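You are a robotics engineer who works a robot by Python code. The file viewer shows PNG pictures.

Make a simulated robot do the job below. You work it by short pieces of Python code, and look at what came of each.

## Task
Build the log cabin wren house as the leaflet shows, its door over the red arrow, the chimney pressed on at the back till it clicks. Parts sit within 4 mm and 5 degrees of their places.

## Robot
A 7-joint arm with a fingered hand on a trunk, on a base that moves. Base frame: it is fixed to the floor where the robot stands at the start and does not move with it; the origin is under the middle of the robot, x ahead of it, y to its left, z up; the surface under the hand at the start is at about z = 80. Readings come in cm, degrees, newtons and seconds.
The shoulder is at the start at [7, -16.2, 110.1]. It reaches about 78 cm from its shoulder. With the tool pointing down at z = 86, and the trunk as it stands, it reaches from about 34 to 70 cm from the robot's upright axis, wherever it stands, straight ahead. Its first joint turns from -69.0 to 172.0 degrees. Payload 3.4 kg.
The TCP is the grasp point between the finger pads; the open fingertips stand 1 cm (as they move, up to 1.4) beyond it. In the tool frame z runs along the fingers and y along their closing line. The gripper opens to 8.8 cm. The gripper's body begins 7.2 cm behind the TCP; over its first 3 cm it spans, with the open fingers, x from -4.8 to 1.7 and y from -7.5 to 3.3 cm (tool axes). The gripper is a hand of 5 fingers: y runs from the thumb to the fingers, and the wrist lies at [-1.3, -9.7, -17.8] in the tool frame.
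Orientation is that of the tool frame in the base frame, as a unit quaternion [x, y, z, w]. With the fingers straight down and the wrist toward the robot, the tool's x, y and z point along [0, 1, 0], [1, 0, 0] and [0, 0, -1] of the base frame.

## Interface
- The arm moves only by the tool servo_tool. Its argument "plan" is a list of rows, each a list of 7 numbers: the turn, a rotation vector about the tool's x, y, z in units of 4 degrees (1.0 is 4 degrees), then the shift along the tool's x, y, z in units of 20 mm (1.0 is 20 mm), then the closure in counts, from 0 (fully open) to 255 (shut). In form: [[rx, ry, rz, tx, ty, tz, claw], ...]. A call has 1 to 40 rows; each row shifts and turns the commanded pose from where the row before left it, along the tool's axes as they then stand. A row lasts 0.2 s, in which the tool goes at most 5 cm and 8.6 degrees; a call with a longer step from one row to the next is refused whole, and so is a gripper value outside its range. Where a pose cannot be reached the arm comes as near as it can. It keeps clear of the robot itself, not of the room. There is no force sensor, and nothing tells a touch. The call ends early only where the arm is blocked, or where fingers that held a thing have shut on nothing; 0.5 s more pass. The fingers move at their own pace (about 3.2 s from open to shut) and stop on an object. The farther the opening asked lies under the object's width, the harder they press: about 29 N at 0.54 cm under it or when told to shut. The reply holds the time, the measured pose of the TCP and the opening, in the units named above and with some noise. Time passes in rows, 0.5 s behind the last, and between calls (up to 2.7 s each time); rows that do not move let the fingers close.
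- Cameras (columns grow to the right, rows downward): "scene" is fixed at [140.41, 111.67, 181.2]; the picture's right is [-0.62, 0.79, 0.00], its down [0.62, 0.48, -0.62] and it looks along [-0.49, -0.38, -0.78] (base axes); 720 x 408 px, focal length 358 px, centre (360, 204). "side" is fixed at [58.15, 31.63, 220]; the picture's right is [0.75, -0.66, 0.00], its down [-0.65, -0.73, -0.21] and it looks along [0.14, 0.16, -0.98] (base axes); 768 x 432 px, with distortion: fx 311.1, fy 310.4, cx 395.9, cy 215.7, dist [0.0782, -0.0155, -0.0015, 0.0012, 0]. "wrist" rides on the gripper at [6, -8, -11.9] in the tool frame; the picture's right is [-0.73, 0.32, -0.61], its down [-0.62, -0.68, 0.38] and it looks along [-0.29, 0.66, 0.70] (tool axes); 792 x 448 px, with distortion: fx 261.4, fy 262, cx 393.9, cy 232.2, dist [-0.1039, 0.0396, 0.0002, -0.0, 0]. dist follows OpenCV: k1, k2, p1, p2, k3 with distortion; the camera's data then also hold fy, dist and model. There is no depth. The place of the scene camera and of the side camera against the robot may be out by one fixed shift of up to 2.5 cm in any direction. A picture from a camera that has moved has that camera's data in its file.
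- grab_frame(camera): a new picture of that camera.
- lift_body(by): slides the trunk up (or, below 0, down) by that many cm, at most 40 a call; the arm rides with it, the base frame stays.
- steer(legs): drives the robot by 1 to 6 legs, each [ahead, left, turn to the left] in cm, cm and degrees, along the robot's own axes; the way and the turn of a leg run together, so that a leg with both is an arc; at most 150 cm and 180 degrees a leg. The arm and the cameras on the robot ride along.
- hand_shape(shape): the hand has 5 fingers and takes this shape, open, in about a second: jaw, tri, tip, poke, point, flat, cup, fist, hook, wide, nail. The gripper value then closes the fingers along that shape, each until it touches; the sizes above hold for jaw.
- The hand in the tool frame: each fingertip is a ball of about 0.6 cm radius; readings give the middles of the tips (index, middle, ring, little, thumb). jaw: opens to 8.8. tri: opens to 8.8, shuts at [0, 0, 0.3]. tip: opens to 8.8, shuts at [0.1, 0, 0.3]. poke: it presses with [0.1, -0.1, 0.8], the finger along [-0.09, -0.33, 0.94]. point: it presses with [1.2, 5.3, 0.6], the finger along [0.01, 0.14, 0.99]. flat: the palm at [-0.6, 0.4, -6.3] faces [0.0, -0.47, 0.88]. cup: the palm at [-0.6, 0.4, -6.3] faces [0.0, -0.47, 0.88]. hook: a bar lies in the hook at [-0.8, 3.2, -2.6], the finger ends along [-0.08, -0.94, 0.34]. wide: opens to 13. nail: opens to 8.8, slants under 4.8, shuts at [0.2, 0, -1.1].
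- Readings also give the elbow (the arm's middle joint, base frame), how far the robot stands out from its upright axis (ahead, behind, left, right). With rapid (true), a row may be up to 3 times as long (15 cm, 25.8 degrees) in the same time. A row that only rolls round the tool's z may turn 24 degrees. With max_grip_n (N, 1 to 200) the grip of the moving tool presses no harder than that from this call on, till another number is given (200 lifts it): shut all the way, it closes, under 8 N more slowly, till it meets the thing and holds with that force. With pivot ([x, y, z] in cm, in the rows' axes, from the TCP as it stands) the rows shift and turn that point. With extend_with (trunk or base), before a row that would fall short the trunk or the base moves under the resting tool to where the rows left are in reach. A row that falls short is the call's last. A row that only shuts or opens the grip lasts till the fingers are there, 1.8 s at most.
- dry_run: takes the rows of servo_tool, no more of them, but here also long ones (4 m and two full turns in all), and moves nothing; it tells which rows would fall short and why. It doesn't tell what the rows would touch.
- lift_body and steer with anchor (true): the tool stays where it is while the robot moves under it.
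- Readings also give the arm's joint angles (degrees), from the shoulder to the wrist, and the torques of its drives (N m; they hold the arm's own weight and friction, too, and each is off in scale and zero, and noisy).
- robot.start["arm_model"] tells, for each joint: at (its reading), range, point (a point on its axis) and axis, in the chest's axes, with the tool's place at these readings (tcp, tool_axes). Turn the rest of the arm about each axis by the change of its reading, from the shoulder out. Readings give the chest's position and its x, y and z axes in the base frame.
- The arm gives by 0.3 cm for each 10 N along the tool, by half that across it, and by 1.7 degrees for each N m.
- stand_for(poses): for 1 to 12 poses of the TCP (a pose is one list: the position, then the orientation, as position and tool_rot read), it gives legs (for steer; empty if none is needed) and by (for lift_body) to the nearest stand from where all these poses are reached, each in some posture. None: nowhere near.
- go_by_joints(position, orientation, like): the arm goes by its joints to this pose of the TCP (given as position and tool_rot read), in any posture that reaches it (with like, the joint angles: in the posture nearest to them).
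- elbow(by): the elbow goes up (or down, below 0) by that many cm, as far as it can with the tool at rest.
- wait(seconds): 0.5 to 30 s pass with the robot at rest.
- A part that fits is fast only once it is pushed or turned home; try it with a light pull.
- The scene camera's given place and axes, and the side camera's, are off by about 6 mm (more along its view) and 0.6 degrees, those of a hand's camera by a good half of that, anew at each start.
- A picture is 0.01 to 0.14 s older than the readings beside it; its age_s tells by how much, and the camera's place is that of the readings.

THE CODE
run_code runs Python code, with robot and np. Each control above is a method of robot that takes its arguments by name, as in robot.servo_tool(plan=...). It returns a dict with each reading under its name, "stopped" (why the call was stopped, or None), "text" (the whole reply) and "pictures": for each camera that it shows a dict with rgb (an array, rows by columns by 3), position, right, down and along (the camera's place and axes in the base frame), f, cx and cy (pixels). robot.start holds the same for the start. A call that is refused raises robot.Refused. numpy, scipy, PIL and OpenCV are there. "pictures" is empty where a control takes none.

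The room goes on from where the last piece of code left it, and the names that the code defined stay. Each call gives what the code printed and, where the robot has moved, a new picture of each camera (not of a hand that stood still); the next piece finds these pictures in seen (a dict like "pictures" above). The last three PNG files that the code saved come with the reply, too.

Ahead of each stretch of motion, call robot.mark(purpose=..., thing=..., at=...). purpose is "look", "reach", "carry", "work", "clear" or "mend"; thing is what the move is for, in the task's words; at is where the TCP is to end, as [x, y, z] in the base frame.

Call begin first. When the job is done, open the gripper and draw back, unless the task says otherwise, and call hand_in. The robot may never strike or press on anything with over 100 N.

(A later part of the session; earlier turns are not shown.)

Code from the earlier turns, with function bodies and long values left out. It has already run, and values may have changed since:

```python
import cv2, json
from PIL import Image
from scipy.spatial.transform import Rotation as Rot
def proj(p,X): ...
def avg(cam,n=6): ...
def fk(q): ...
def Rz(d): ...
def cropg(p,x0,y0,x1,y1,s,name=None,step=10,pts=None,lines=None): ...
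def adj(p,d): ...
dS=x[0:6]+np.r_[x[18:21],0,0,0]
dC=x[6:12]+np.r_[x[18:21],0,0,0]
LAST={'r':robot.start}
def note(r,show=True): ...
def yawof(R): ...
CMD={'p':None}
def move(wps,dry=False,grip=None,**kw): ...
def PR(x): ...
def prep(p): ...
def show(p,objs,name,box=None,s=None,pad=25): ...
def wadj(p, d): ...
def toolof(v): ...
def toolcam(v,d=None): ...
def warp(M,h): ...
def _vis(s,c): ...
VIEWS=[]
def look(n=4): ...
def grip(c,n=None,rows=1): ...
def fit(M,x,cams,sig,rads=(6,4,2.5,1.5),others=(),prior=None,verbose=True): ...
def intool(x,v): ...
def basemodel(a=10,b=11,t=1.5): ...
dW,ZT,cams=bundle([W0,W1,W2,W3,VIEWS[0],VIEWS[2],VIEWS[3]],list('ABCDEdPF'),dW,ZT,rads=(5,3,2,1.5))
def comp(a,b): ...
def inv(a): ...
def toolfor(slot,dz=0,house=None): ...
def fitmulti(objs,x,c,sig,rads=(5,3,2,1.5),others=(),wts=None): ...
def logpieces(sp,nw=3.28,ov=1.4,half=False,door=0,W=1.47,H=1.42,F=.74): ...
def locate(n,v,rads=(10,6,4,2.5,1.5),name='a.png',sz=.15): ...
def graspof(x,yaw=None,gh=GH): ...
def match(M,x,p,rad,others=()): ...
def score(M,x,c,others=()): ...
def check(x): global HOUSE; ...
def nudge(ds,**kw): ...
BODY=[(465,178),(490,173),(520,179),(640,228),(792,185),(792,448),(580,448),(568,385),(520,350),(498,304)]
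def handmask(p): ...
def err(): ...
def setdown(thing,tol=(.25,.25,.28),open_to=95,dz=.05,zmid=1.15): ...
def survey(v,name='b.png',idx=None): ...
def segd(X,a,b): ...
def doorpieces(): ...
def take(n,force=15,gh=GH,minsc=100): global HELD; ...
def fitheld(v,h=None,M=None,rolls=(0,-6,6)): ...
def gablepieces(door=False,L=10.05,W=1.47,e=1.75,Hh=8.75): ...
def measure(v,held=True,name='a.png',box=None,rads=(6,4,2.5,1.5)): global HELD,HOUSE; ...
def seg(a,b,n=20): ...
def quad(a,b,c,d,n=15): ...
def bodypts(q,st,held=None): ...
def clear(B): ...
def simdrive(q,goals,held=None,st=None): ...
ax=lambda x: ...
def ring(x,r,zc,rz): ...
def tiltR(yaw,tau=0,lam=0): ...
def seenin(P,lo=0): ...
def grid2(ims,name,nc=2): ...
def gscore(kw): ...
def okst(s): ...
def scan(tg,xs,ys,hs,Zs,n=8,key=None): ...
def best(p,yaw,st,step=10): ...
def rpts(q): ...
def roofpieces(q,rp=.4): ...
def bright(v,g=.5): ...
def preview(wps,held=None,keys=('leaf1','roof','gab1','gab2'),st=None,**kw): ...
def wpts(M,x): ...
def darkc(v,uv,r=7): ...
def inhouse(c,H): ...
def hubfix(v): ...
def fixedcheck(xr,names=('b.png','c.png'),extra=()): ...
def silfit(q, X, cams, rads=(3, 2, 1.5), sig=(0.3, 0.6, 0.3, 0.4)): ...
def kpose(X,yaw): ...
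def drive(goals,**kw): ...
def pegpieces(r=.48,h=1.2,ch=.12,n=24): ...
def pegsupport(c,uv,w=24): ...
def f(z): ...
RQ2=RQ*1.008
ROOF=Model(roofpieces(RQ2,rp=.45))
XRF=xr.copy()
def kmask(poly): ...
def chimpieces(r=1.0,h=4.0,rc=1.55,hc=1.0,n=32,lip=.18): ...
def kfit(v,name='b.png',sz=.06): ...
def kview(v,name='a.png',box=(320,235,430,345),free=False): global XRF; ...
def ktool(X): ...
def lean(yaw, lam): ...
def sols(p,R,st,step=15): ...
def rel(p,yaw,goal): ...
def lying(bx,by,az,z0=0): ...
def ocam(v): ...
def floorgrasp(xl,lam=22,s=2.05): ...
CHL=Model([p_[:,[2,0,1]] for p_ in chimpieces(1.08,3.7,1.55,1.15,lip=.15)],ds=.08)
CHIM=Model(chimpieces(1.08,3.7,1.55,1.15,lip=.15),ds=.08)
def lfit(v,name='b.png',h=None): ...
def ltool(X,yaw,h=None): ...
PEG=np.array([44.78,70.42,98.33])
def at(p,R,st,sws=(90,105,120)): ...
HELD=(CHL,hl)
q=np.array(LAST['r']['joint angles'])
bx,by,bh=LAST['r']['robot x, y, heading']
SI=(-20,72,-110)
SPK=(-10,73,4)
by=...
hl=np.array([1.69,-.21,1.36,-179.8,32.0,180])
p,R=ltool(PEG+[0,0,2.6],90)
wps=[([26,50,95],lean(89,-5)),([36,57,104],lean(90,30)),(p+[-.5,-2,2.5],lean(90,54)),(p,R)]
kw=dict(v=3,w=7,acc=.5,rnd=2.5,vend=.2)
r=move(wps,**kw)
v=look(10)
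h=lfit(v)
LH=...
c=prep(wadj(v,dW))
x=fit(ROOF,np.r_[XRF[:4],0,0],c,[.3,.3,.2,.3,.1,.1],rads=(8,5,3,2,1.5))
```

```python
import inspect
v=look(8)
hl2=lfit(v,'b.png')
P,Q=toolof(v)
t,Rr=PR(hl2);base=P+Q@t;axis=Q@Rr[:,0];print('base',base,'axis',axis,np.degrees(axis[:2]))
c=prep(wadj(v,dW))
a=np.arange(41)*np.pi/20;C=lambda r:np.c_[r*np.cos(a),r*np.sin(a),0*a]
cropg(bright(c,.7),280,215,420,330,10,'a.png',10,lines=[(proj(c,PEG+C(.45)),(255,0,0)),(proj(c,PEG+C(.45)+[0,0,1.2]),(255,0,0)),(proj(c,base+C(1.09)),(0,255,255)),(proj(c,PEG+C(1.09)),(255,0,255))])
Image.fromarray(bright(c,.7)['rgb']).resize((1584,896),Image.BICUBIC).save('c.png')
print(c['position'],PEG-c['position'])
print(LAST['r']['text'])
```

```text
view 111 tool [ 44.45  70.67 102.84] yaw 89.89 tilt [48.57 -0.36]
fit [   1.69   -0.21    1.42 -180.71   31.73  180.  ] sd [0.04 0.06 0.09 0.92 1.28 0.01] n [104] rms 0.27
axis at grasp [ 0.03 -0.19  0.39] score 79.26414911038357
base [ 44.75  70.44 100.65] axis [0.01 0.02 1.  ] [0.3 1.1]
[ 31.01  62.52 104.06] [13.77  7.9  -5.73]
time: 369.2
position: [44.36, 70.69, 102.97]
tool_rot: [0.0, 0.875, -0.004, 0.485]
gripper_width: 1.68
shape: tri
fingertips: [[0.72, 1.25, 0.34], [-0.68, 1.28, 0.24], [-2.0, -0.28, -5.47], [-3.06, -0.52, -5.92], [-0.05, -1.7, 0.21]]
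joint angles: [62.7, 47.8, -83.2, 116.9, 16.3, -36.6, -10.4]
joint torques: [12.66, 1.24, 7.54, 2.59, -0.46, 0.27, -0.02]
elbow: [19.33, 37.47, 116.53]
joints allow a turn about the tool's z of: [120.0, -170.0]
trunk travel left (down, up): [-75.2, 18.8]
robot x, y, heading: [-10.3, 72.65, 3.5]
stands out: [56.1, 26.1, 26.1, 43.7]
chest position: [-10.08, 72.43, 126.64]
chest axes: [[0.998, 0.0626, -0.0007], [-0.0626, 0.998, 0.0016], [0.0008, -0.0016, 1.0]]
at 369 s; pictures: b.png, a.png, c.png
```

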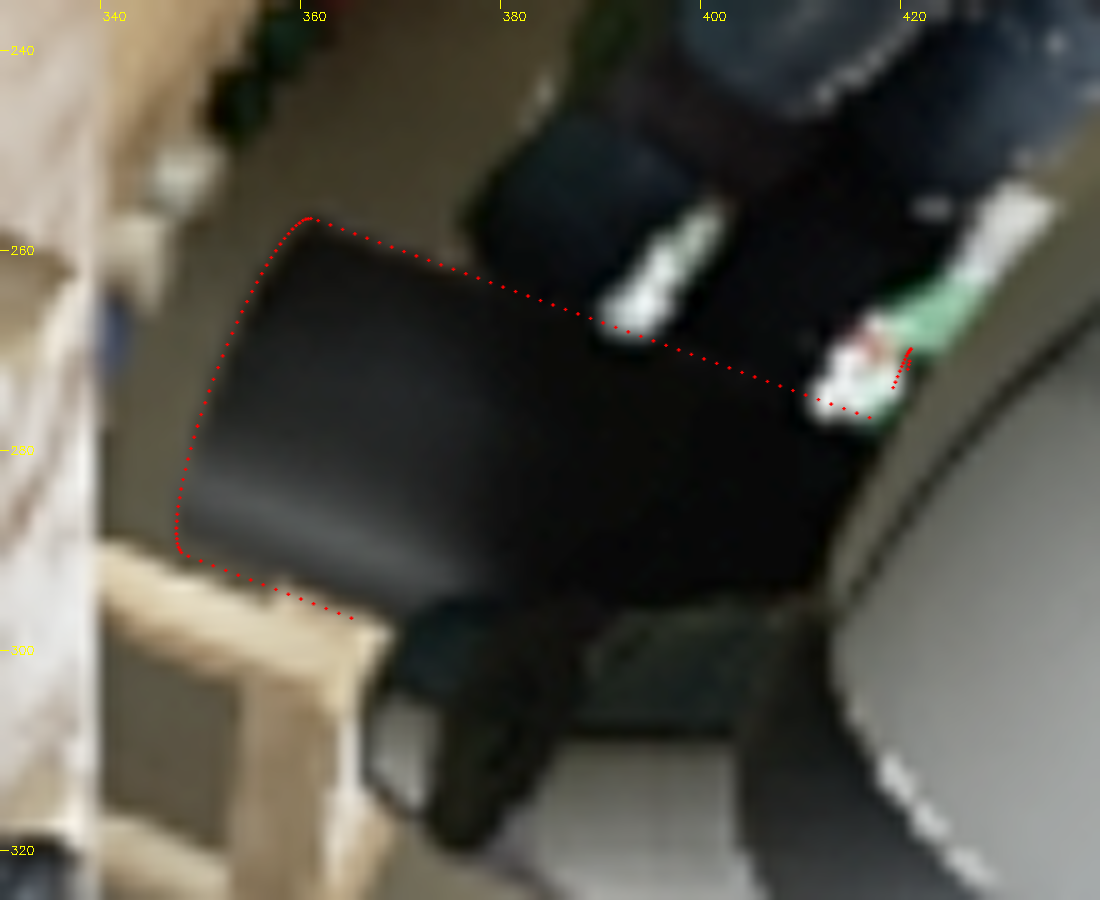

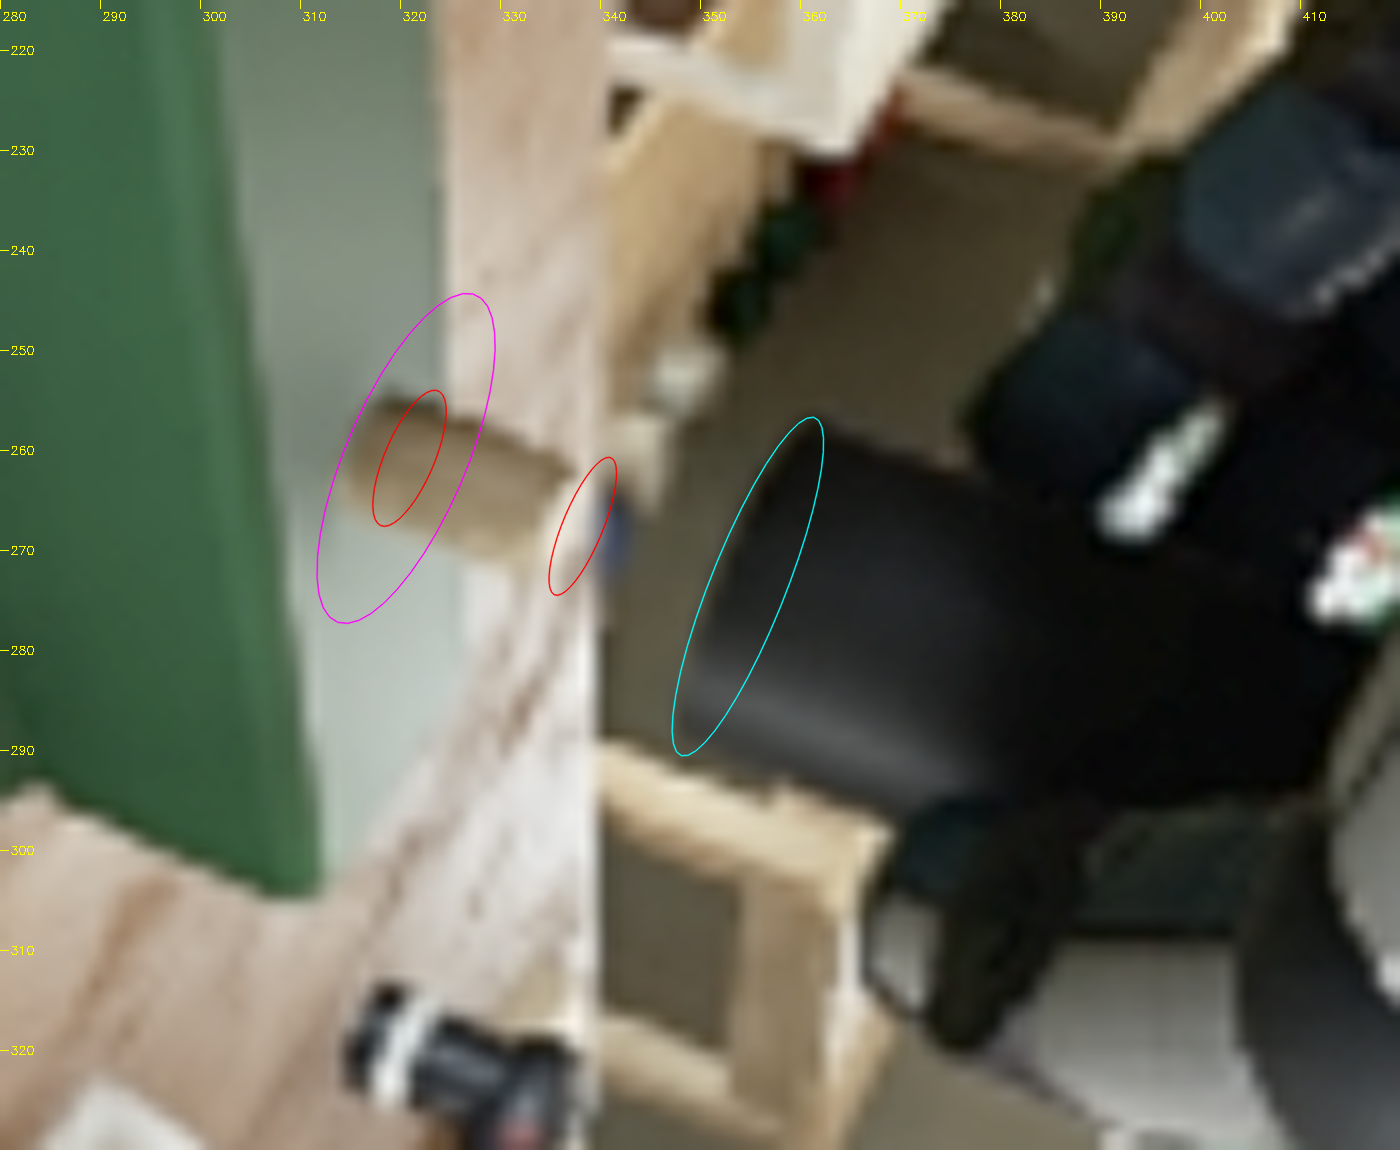

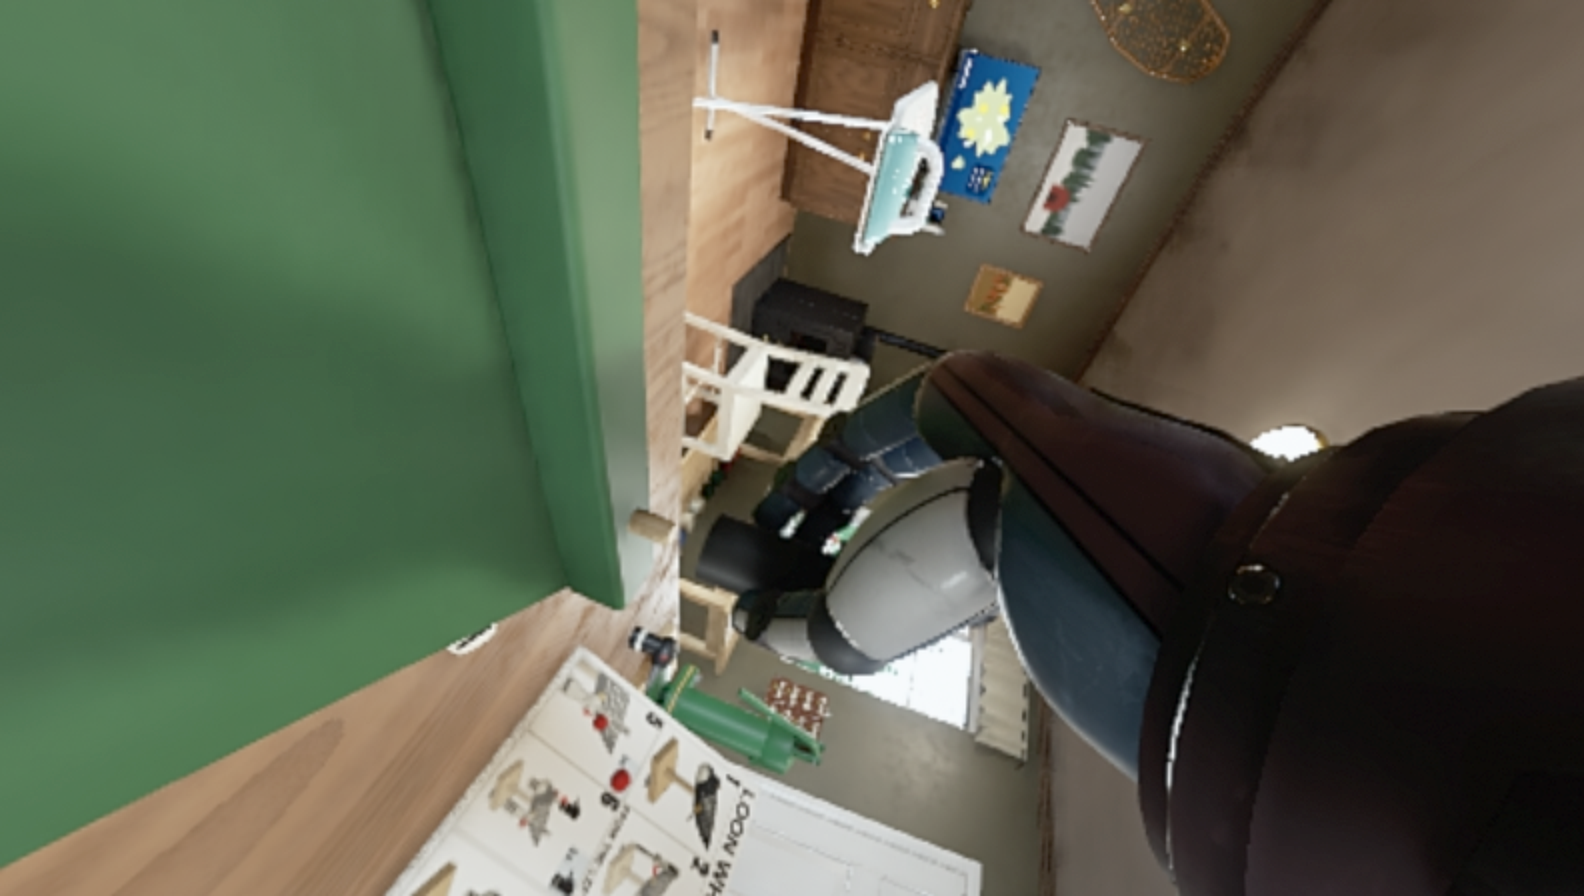

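```python
hl=hl2
for i in range(105,112):
    p_,R_=toolof(VIEWS[i]);print(i,p_,VIEWS[i]['r'].get('robot x, y, heading'),round(yawof(R_)))
def upr(base,axis):
    return np.r_[base,0,0,0]
cs=adj(avg('side',16),dS);cc=adj(avg('scene',16),dC)
for c_,n in ((cs,'a.png'),(cc,'b.png')):
    x=fit(ROOF,np.r_[XRF[:4],0,0],c_,[.5,.5,.02,.3,.05,.05],rads=(3,2,1.5))
    d=x[:3]-XRF[:3];print('offset',d)
    u=proj(c_,[base+[0,0,1]])[0]
    show(bright(c_,.6),[(ROOF,x),(CHIM,np.r_[base+d,0,0,0])],None,box=(u[0]-28,u[1]-28,u[0]+28,u[1]+28),s=14)
    A=show(bright(c_,.6),[(ROOF,x),(CHIM,np.r_[base+d,0,0,0])],None,box=(u[0]-28,u[1]-28,u[0]+28,u[1]+28),s=14)
    B=cropg(bright(c_,.6),int(u[0]-28),int(u[1]-28),int(u[0]+28),int(u[1]+28),14,None,10)
    Image.fromarray(np.hstack([A,B])).save(n)
print(RQ2,dW)
```

```text
105 [-78.32  88.54   4.88] [-41.4, 75.65, -156.3] -73
106 [-78.55  88.33   1.77] [-41.4, 75.65, -156.3] -72
107 [-78.57  88.33   1.74] [-41.4, 75.65, -156.3] -72
108 [-78.6   87.06  14.62] [-41.4, 75.65, -156.3] -72
109 [21.01 49.34 86.66] [-10.29, 72.65, 3.5] 88
110 [ 44.45  70.67 102.84] [-10.3, 72.65, 3.5] 90
111 [ 44.45  70.67 102.84] [-10.3, 72.65, 3.5] 90
fit [39.3  70.55 95.86 -4.25  0.   -0.  ] sd [0.05 0.06 0.02 0.23 0.05 0.05] n [818] rms 0.18
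offset [-0.   -0.31  0.  ]
fit [39.48 70.64 95.86 -4.13  0.01 -0.  ] sd [0.08 0.06 0.02 0.24 0.05 0.05] n [785] rms 0.17
offset [ 0.17 -0.22  0.  ]
[ 9.43 32.18 14.1   0.83  1.09  2.5   5.48  1.2 ] [-0.11  0.   -0.23  0.11  0.02 -0.01]
at 369 s; pictures: a.png, b.png
```

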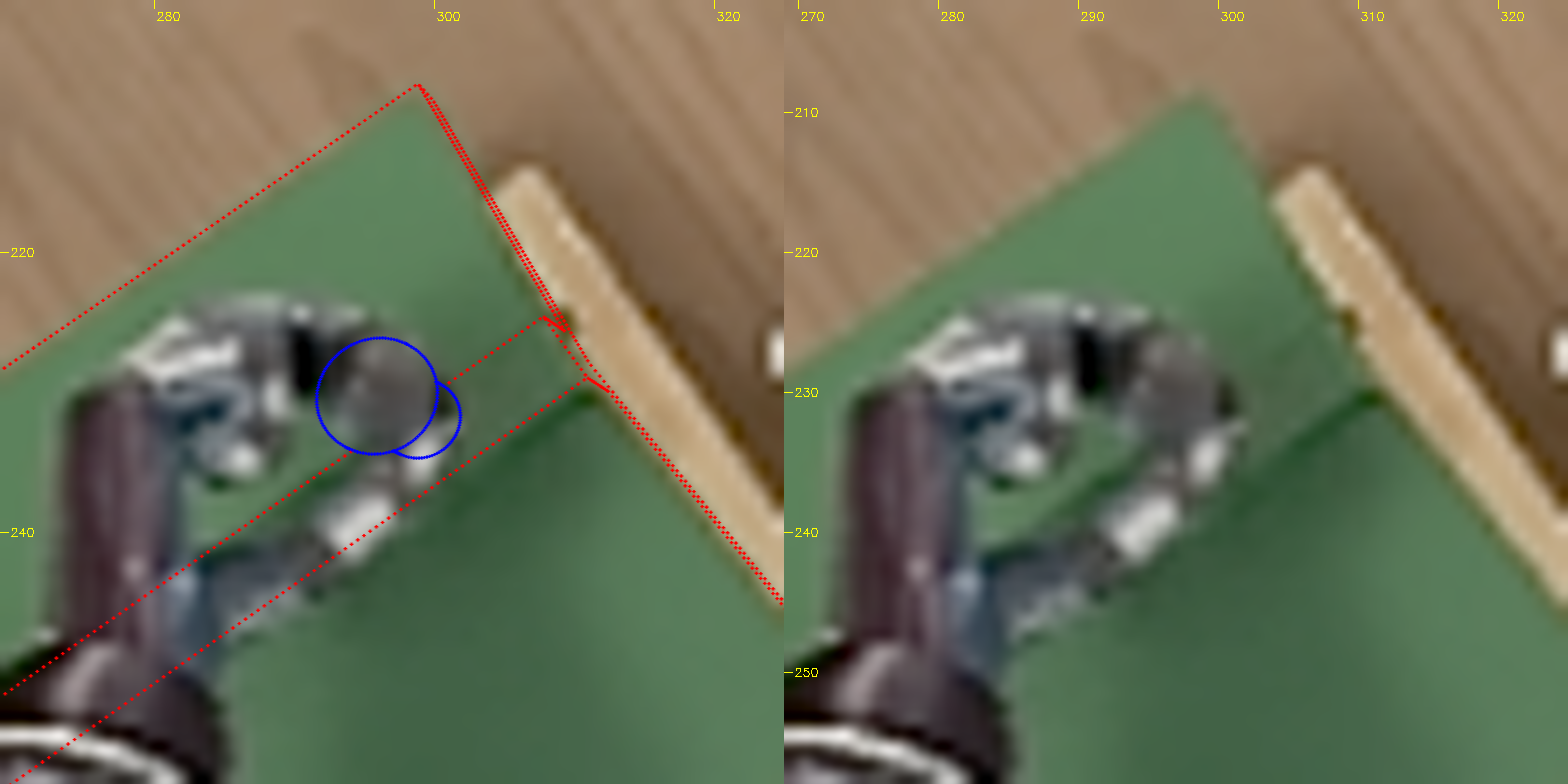

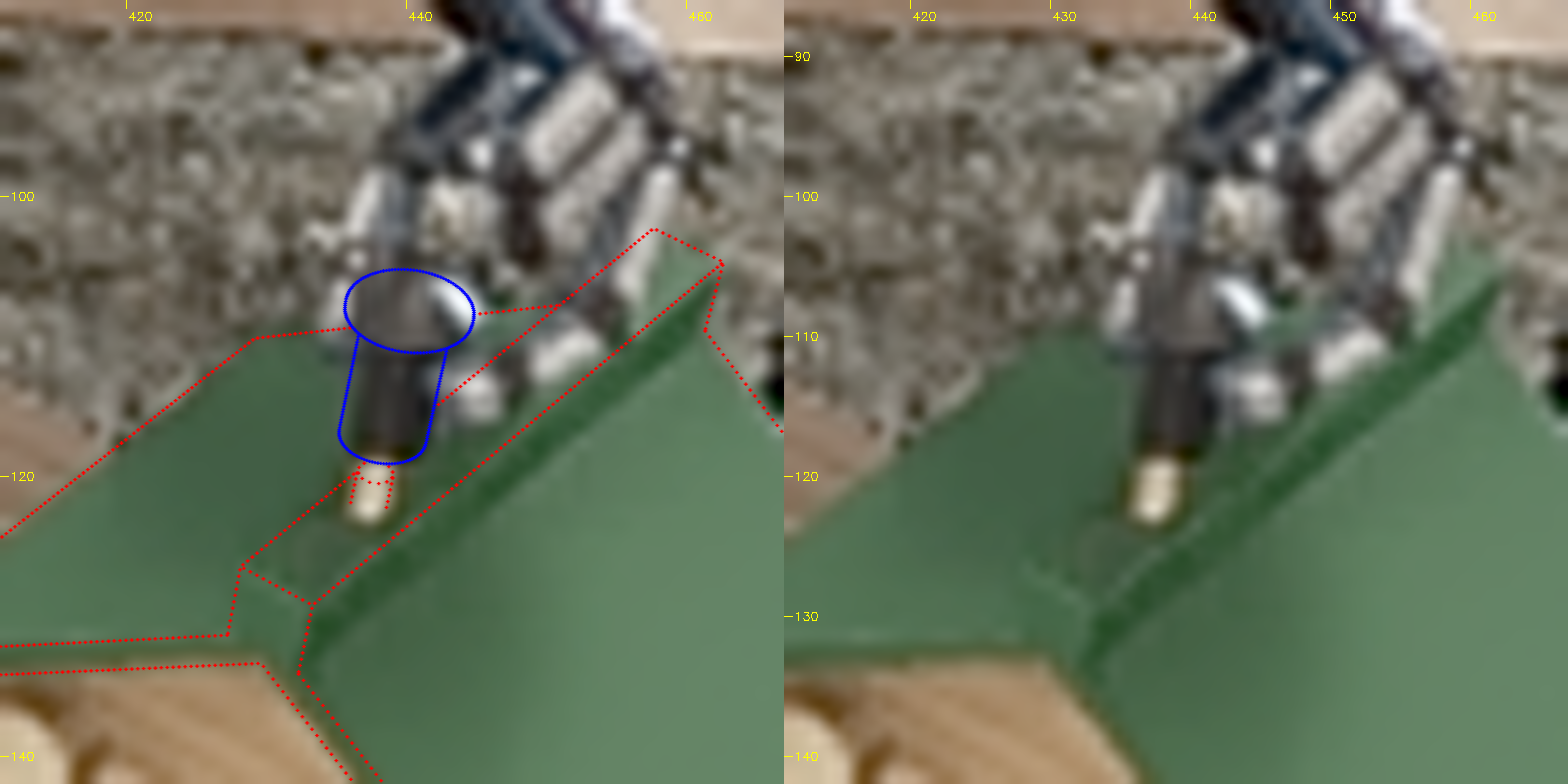

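```python
PG=np.array([44.79,70.35,98.18])
p,R=ltool(PG+[0,0,1.45],90);print(p,CMD['p'][0],np.degrees(Rot.from_matrix(R@CMD['p'][1].T).as_rotvec()))
robot.mark(purpose='carry',thing='chimney',at=[float(a) for a in p-[0,0,1.0]])
move([(p,R)],v=3)
def pview(name='a.png',n=8):
    global hl,v
    v=look(n);hl=lfit(v,None)
    P,Q=toolof(v);t,Rr=PR(hl);base=P+Q@t;axis=Q@Rr[:,0];print('base',base,'rel',base-PG,'tilt',np.degrees(axis[:2]))
    c=prep(wadj(v,dW))
    A=cropg(bright(c,.6),310,235,400,310,9,None,10,lines=[(proj(c,PG+C(.45)),(255,0,0)),(proj(c,PG+C(.45)+[0,0,1.2]),(255,0,0)),(proj(c,base+C(1.09)),(0,255,255)),(proj(c,PG+C(1.09)),(255,0,255))])
    B=cropg(bright(c,.6),310,235,400,310,9,None,10)
    Image.fromarray(np.hstack([A,B])).save(name);return base,axis
base,axis=pview()
def sview(name='b.png'):
    c_=adj(avg('scene',16),dC);cropg(bright(c_,.6),412,96,462,140,20,name,10);return c_
cc2=sview()
```

```text
[ 44.47  70.54 101.82] [ 44.45  70.67 102.84] [ 1.1 -0.3  0.1]
t 369.9 stop None pos [44.45, 70.53, 101.89] yaw 90.03 ztilt [48.54  0.44] w 1.68 
   q [60.3, 48.0, -82.3, 115.7, 14.1, -34.3, -9.5] tq [12.02, 2.14, 7.99, 2.71, -0.6, 0.39, 0.01] 
   elbow [19.15, 37.26, 115.77] base [-10.3, 72.65, 3.5] chest [-10.09, 72.42, 126.64]
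view 112 tool [ 44.53  70.63 101.85] yaw 89.87 tilt [48.59  0.22]
fit [   1.66   -0.12    1.53 -180.09   32.43  180.  ] sd [0.04 0.05 0.07 0.83 1.14 0.01] n [132] rms 0.35
axis at grasp [ 0.02 -0.11  0.49] score 90.82621528465839
base [44.95 70.54 99.63] rel [0.16 0.19 1.45] tilt [-0.44 -0.55]
at 370 s; pictures: scene, wrist, side, a.png, b.png
```

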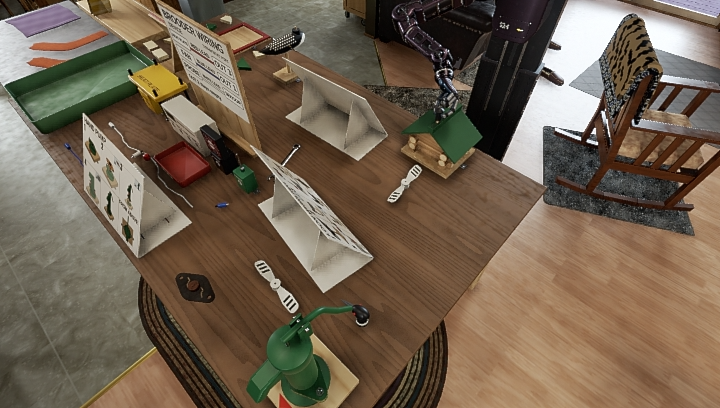

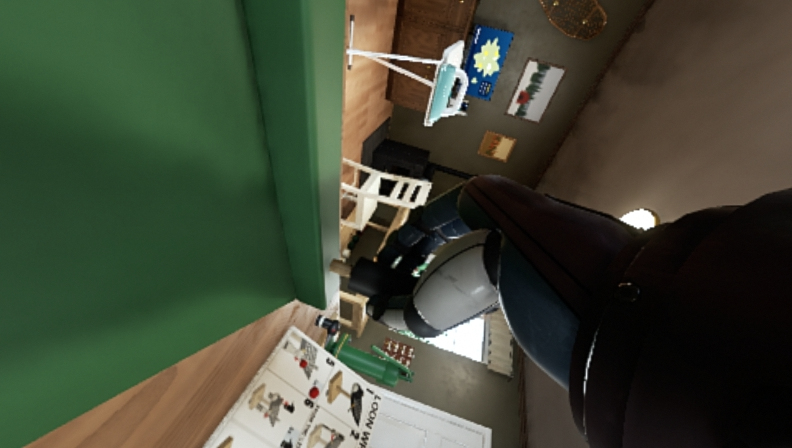

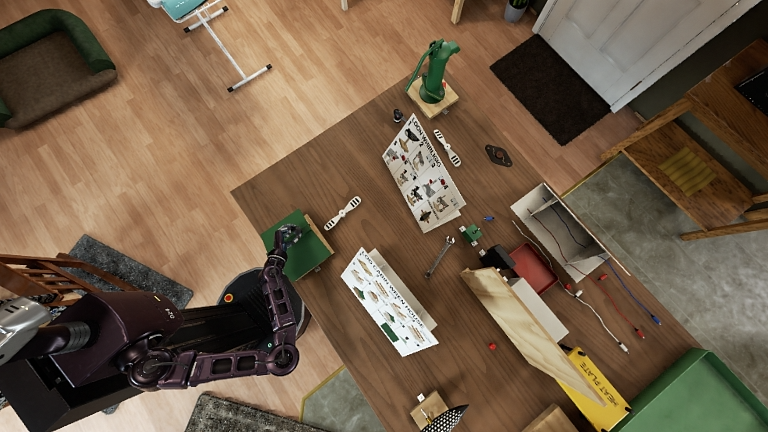

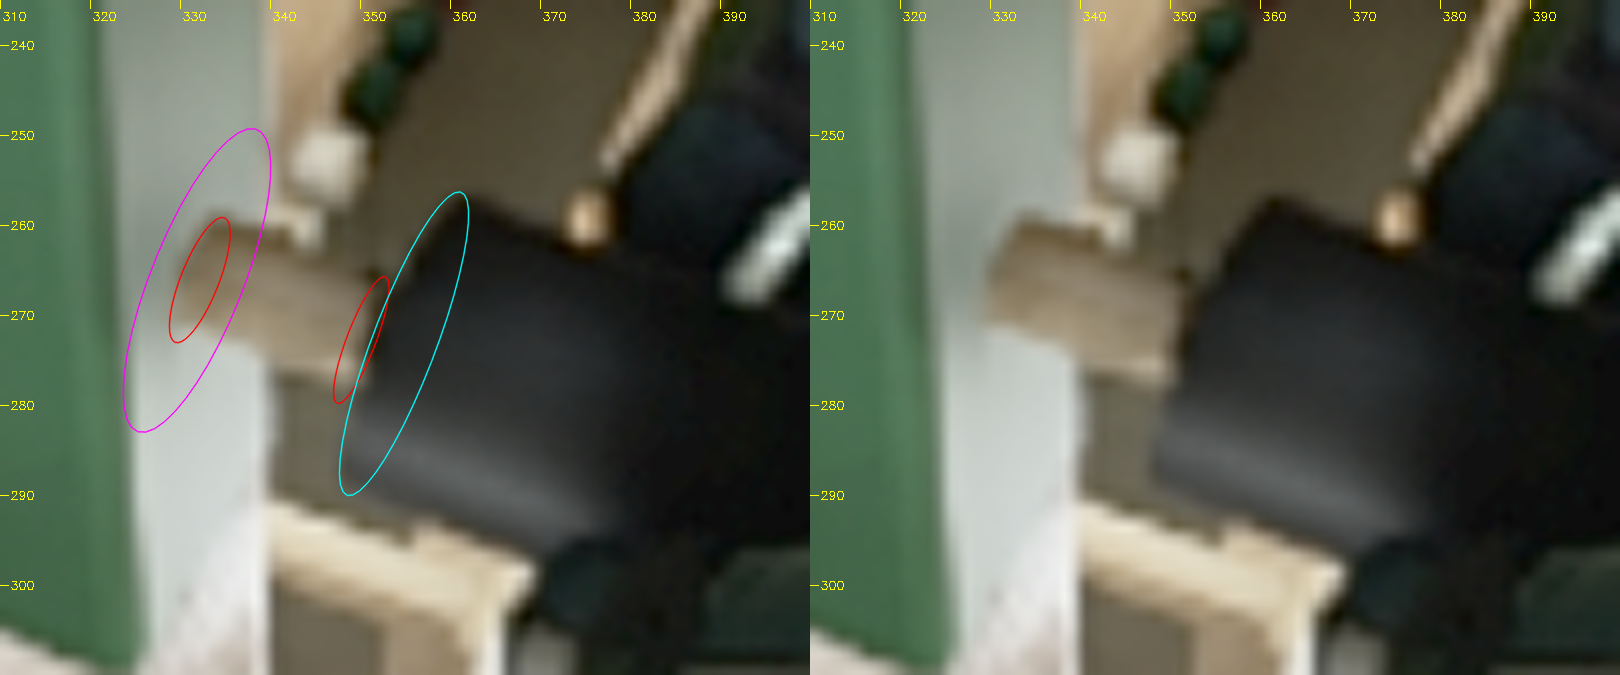

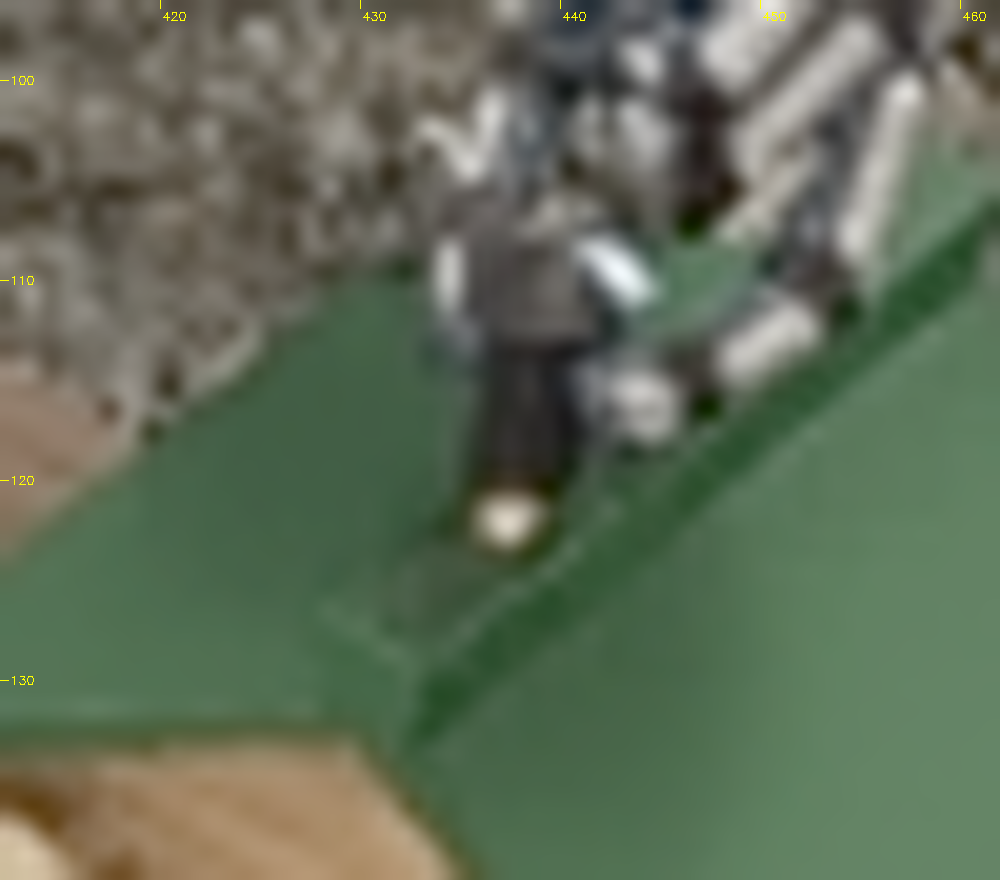

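```python
p,R=CMD['p']
move([(p-[0,0,.65],R)],v=1.5)
base,axis=pview();cc3=sview()
```

```text
t 370.7 stop None pos [44.42, 70.61, 101.5] yaw 90.09 ztilt [48.75  0.53] w 1.67 
   q [59.4, 47.8, -82.1, 115.2, 13.0, -33.8, -9.3] tq [9.28, 2.06, 5.06, 1.79, 0.07, 0.15, 0.01] 
   elbow [18.75, 37.47, 115.1] base [-10.3, 72.65, 3.5] chest [-10.15, 72.49, 126.57]
view 113 tool [ 44.54  70.77 101.57] yaw 90.00 tilt [48.7   0.41]
fit [   1.43   -0.2     1.48 -181.15   35.39  180.  ] sd [0.05 0.06 0.1  1.54 1.81 0.01] n [92] rms 0.32
axis at grasp [-0.16 -0.17  0.35] score 68.83636315881002
base [45.04 70.59 99.57] rel [0.25 0.24 1.39] tilt [-3.6   0.17]
at 371 s; pictures: scene, wrist, side, a.png, b.png
```

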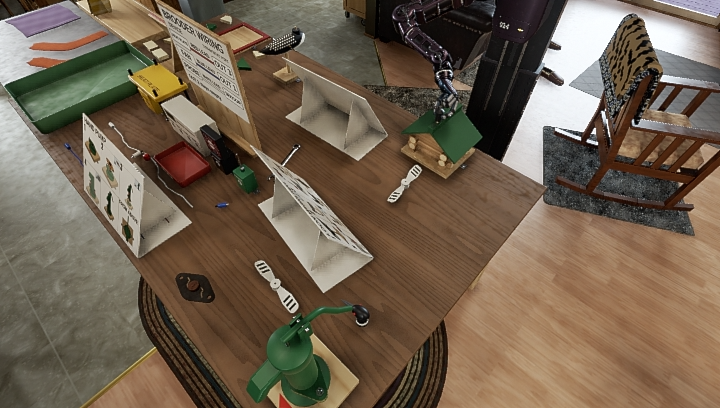

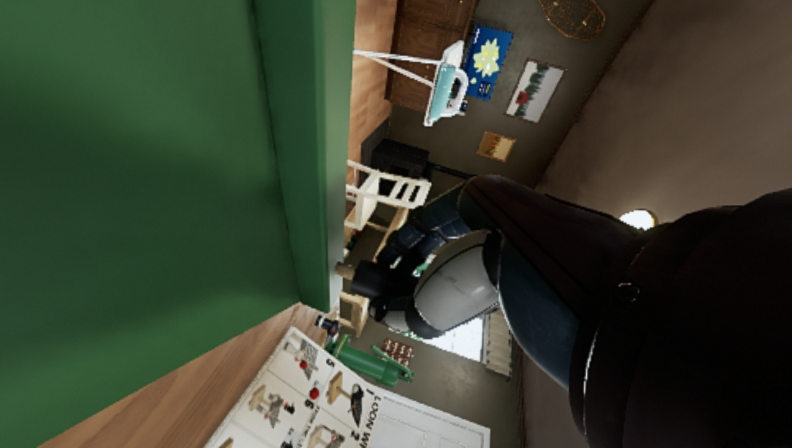

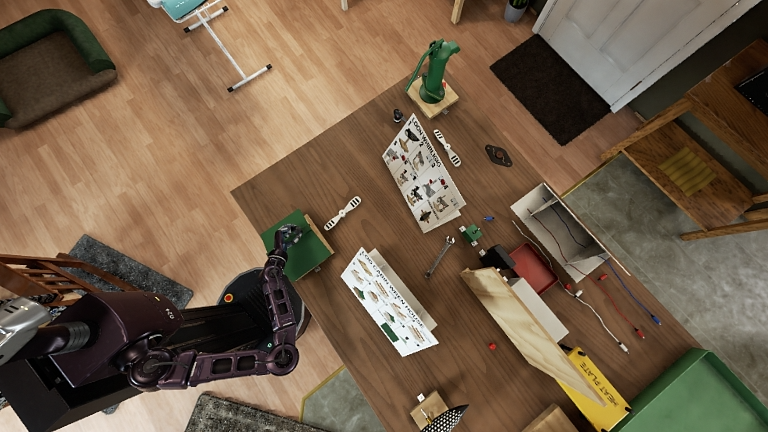

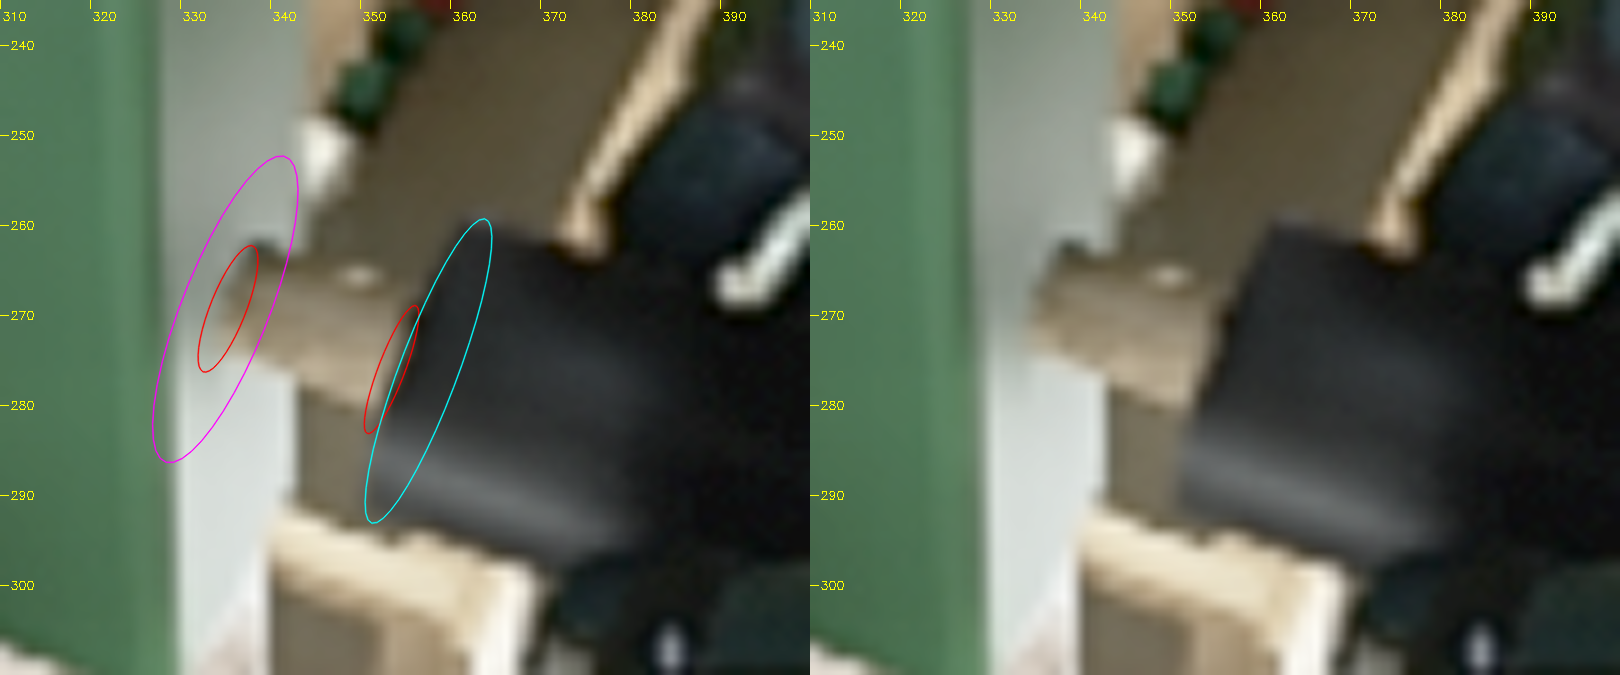

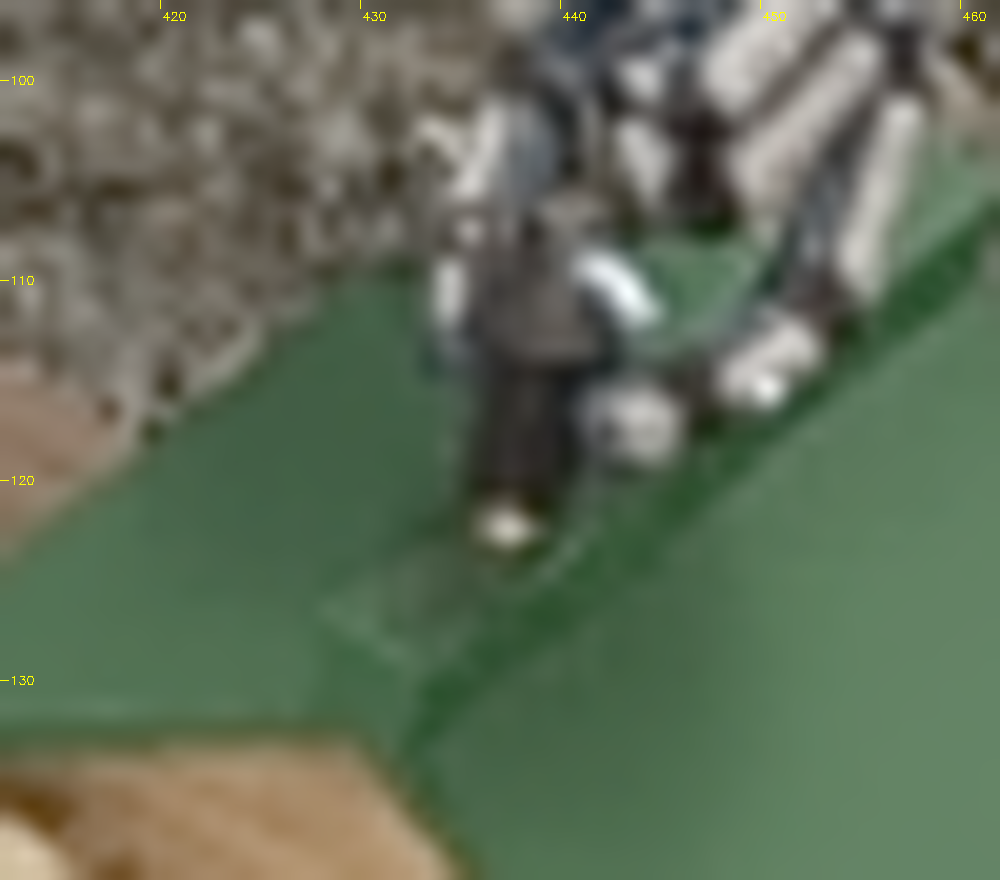

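```python
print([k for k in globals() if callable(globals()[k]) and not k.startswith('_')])
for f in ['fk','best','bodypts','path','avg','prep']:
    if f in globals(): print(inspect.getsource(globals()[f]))
ims=[]
for i in range(102,110):
    p_,R_=toolof(VIEWS[i]);print(i,p_,round(yawof(R_)))
    ims.append(cropg(bright(prep(VIEWS[i]),.5),290,210,450,350,3,None,20))
Image.fromarray(np.vstack([np.hstack(ims[:4]),np.hstack(ims[4:])])).save('a.png')
```

```text
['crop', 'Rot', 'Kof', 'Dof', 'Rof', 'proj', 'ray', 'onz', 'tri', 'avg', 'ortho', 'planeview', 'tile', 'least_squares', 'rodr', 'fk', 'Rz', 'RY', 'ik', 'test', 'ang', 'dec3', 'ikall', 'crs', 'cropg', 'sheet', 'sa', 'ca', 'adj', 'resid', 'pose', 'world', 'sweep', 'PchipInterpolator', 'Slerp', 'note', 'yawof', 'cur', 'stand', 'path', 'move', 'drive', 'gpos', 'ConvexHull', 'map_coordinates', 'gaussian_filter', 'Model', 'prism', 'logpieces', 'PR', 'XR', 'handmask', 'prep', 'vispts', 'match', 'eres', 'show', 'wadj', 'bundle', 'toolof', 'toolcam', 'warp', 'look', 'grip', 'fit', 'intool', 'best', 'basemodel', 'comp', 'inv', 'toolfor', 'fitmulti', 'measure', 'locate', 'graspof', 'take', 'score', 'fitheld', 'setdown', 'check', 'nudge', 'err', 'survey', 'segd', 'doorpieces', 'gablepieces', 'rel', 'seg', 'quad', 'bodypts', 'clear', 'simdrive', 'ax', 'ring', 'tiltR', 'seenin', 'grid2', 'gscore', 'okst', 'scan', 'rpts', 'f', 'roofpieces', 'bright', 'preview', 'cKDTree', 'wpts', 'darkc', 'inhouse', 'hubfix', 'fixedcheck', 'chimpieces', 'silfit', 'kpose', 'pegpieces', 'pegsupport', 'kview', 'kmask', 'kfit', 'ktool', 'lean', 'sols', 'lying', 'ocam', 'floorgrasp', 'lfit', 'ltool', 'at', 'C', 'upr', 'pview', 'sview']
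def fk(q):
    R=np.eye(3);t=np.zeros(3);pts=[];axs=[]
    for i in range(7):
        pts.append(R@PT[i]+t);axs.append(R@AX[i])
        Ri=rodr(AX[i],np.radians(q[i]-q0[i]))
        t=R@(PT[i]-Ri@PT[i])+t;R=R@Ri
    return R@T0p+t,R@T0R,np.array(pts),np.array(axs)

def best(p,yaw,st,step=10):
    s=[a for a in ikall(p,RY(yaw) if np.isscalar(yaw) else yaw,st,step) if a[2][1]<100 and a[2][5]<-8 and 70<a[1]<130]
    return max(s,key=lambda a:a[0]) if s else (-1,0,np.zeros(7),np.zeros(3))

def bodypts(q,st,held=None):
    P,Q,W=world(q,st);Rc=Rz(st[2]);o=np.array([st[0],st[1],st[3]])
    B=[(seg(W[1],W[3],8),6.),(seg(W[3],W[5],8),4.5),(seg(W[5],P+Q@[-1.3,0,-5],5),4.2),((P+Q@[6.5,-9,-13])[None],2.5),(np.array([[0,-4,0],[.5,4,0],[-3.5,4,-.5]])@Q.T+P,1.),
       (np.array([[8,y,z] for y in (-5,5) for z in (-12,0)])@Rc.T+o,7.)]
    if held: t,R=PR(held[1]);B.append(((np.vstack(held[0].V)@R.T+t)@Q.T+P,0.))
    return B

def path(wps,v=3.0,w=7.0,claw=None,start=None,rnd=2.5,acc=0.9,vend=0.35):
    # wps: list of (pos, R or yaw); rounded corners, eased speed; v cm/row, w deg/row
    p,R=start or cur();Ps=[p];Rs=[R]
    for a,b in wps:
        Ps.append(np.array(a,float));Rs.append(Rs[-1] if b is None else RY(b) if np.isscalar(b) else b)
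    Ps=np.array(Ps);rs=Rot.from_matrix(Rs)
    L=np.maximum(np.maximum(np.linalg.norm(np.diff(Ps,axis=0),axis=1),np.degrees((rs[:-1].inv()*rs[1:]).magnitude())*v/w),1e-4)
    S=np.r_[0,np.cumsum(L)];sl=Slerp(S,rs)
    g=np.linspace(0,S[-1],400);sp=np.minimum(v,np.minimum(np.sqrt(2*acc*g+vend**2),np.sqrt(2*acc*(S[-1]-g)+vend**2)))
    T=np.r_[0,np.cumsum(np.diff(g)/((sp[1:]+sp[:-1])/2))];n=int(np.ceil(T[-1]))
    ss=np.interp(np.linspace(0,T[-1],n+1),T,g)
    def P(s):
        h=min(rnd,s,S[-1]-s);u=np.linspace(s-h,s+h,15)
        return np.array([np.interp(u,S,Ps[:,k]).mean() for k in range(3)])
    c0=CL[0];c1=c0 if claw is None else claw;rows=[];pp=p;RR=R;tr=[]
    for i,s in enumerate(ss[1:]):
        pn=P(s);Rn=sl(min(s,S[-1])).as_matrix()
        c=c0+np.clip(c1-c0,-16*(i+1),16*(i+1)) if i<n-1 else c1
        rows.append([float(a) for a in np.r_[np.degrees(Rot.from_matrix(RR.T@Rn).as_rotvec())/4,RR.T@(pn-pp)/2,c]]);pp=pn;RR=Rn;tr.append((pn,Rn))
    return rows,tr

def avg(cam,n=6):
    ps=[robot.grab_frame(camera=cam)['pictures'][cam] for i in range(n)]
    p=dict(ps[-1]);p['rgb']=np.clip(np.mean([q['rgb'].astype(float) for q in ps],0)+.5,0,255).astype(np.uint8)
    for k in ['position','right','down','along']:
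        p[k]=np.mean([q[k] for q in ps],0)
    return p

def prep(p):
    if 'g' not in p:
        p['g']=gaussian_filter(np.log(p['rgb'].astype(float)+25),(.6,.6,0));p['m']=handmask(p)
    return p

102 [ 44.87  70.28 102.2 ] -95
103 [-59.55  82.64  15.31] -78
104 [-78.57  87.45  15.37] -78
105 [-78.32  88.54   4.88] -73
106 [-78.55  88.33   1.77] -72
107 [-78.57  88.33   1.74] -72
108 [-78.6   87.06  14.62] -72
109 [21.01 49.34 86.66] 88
at 371 s; pictures: a.png
```

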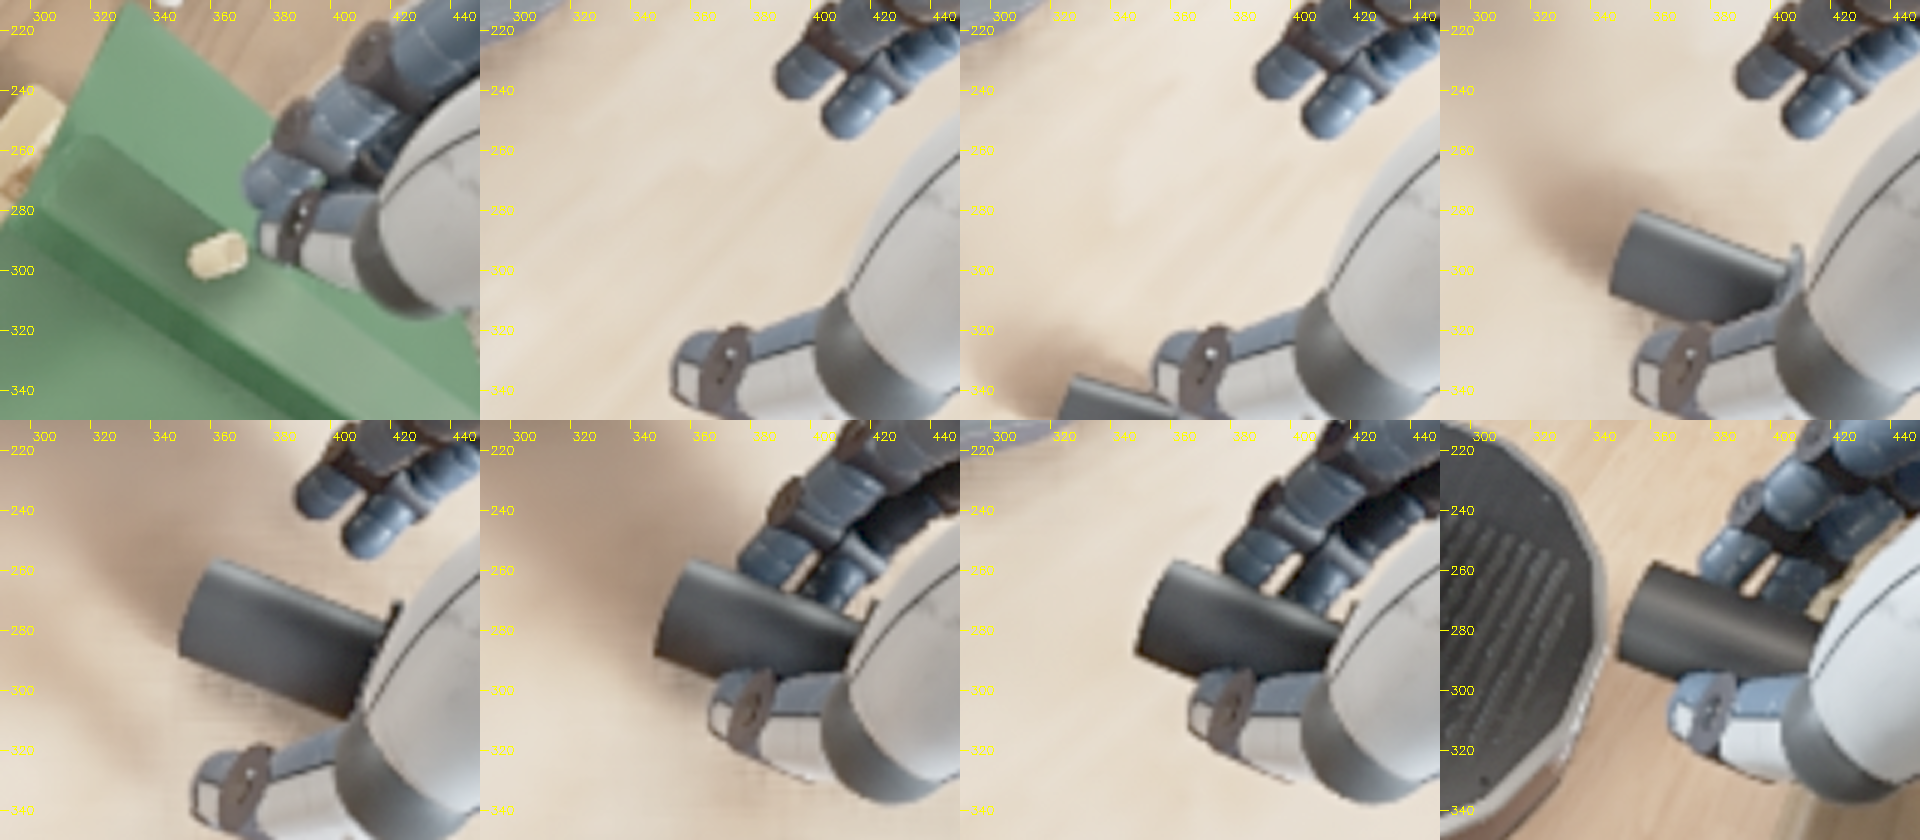

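```python
Xf=np.array([-78.55,88.3,1.3])
ims=[]
for i in (103,104):
    c=wadj(VIEWS[i],dW);u=proj(c,[Xf])[0];print(u,c['position'])
    ims.append(cropg(bright(c,.5),u[0]-40,u[1]-35,u[0]+40,u[1]+35,10,None,20))
h=min(a.shape[0] for a in ims)
Image.fromarray(np.hstack([a[:h] for a in ims])).save('a.png')
def force(r,r0):
    q=np.array(r['joint angles']);P,Q,pts,axs=fk(q)
    J=np.cross(axs,(P-pts)/100)
    dt=np.array(r['joint torques'])-np.array(r0['joint torques'])
    w=1/np.array([.6,.6,.4,.3,.15,.1,.1])
    F=np.linalg.lstsq(J*w[:,None],-dt*w,rcond=None)[0]
    return Rz(r['robot x, y, heading'][2])@F,-dt-J@F
print(force(VIEWS[113]['r'],VIEWS[112]['r']))
for i in (111,112,113): print(VIEWS[i]['r']['fingertips'])
Image.fromarray(np.hstack([cropg(c_,428,104,450,128,24,None,10) for c_ in (cc,cc2,cc3)])).save('b.png')
for c_ in (cc,cc2,cc3): print(c_['rgb'][116:127,433:443,0])
```

```text
[496.43 546.07] [-60.15  90.9   28.72]
Traceback (most recent call last):
  File "code167", line 5, in <module>
    ims.append(cropg(bright(c,.5),u[0]-40,u[1]-35,u[0]+40,u[1]+35,10,None,20))
               ~~~~~^^^^^^^^^^^^^^^^^^^^^^^^^^^^^^^^^^^^^^^^^^^^^^^^^^^^^^^^^
  File "code9", line 5, in cropg
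    c=cv2.resize(im[y0:y1,x0:x1],None,fx=s,fy=s,interpolation=cv2.INTER_CUBIC)
cv2.error: OpenCV(4.12.0) /io/opencv/modules/imgproc/src/resize.cpp:4208: error: (-215:Assertion failed) !ssize.empty() in function 'resize'
at 371 s; pictures: none, as the robot has not moved
```

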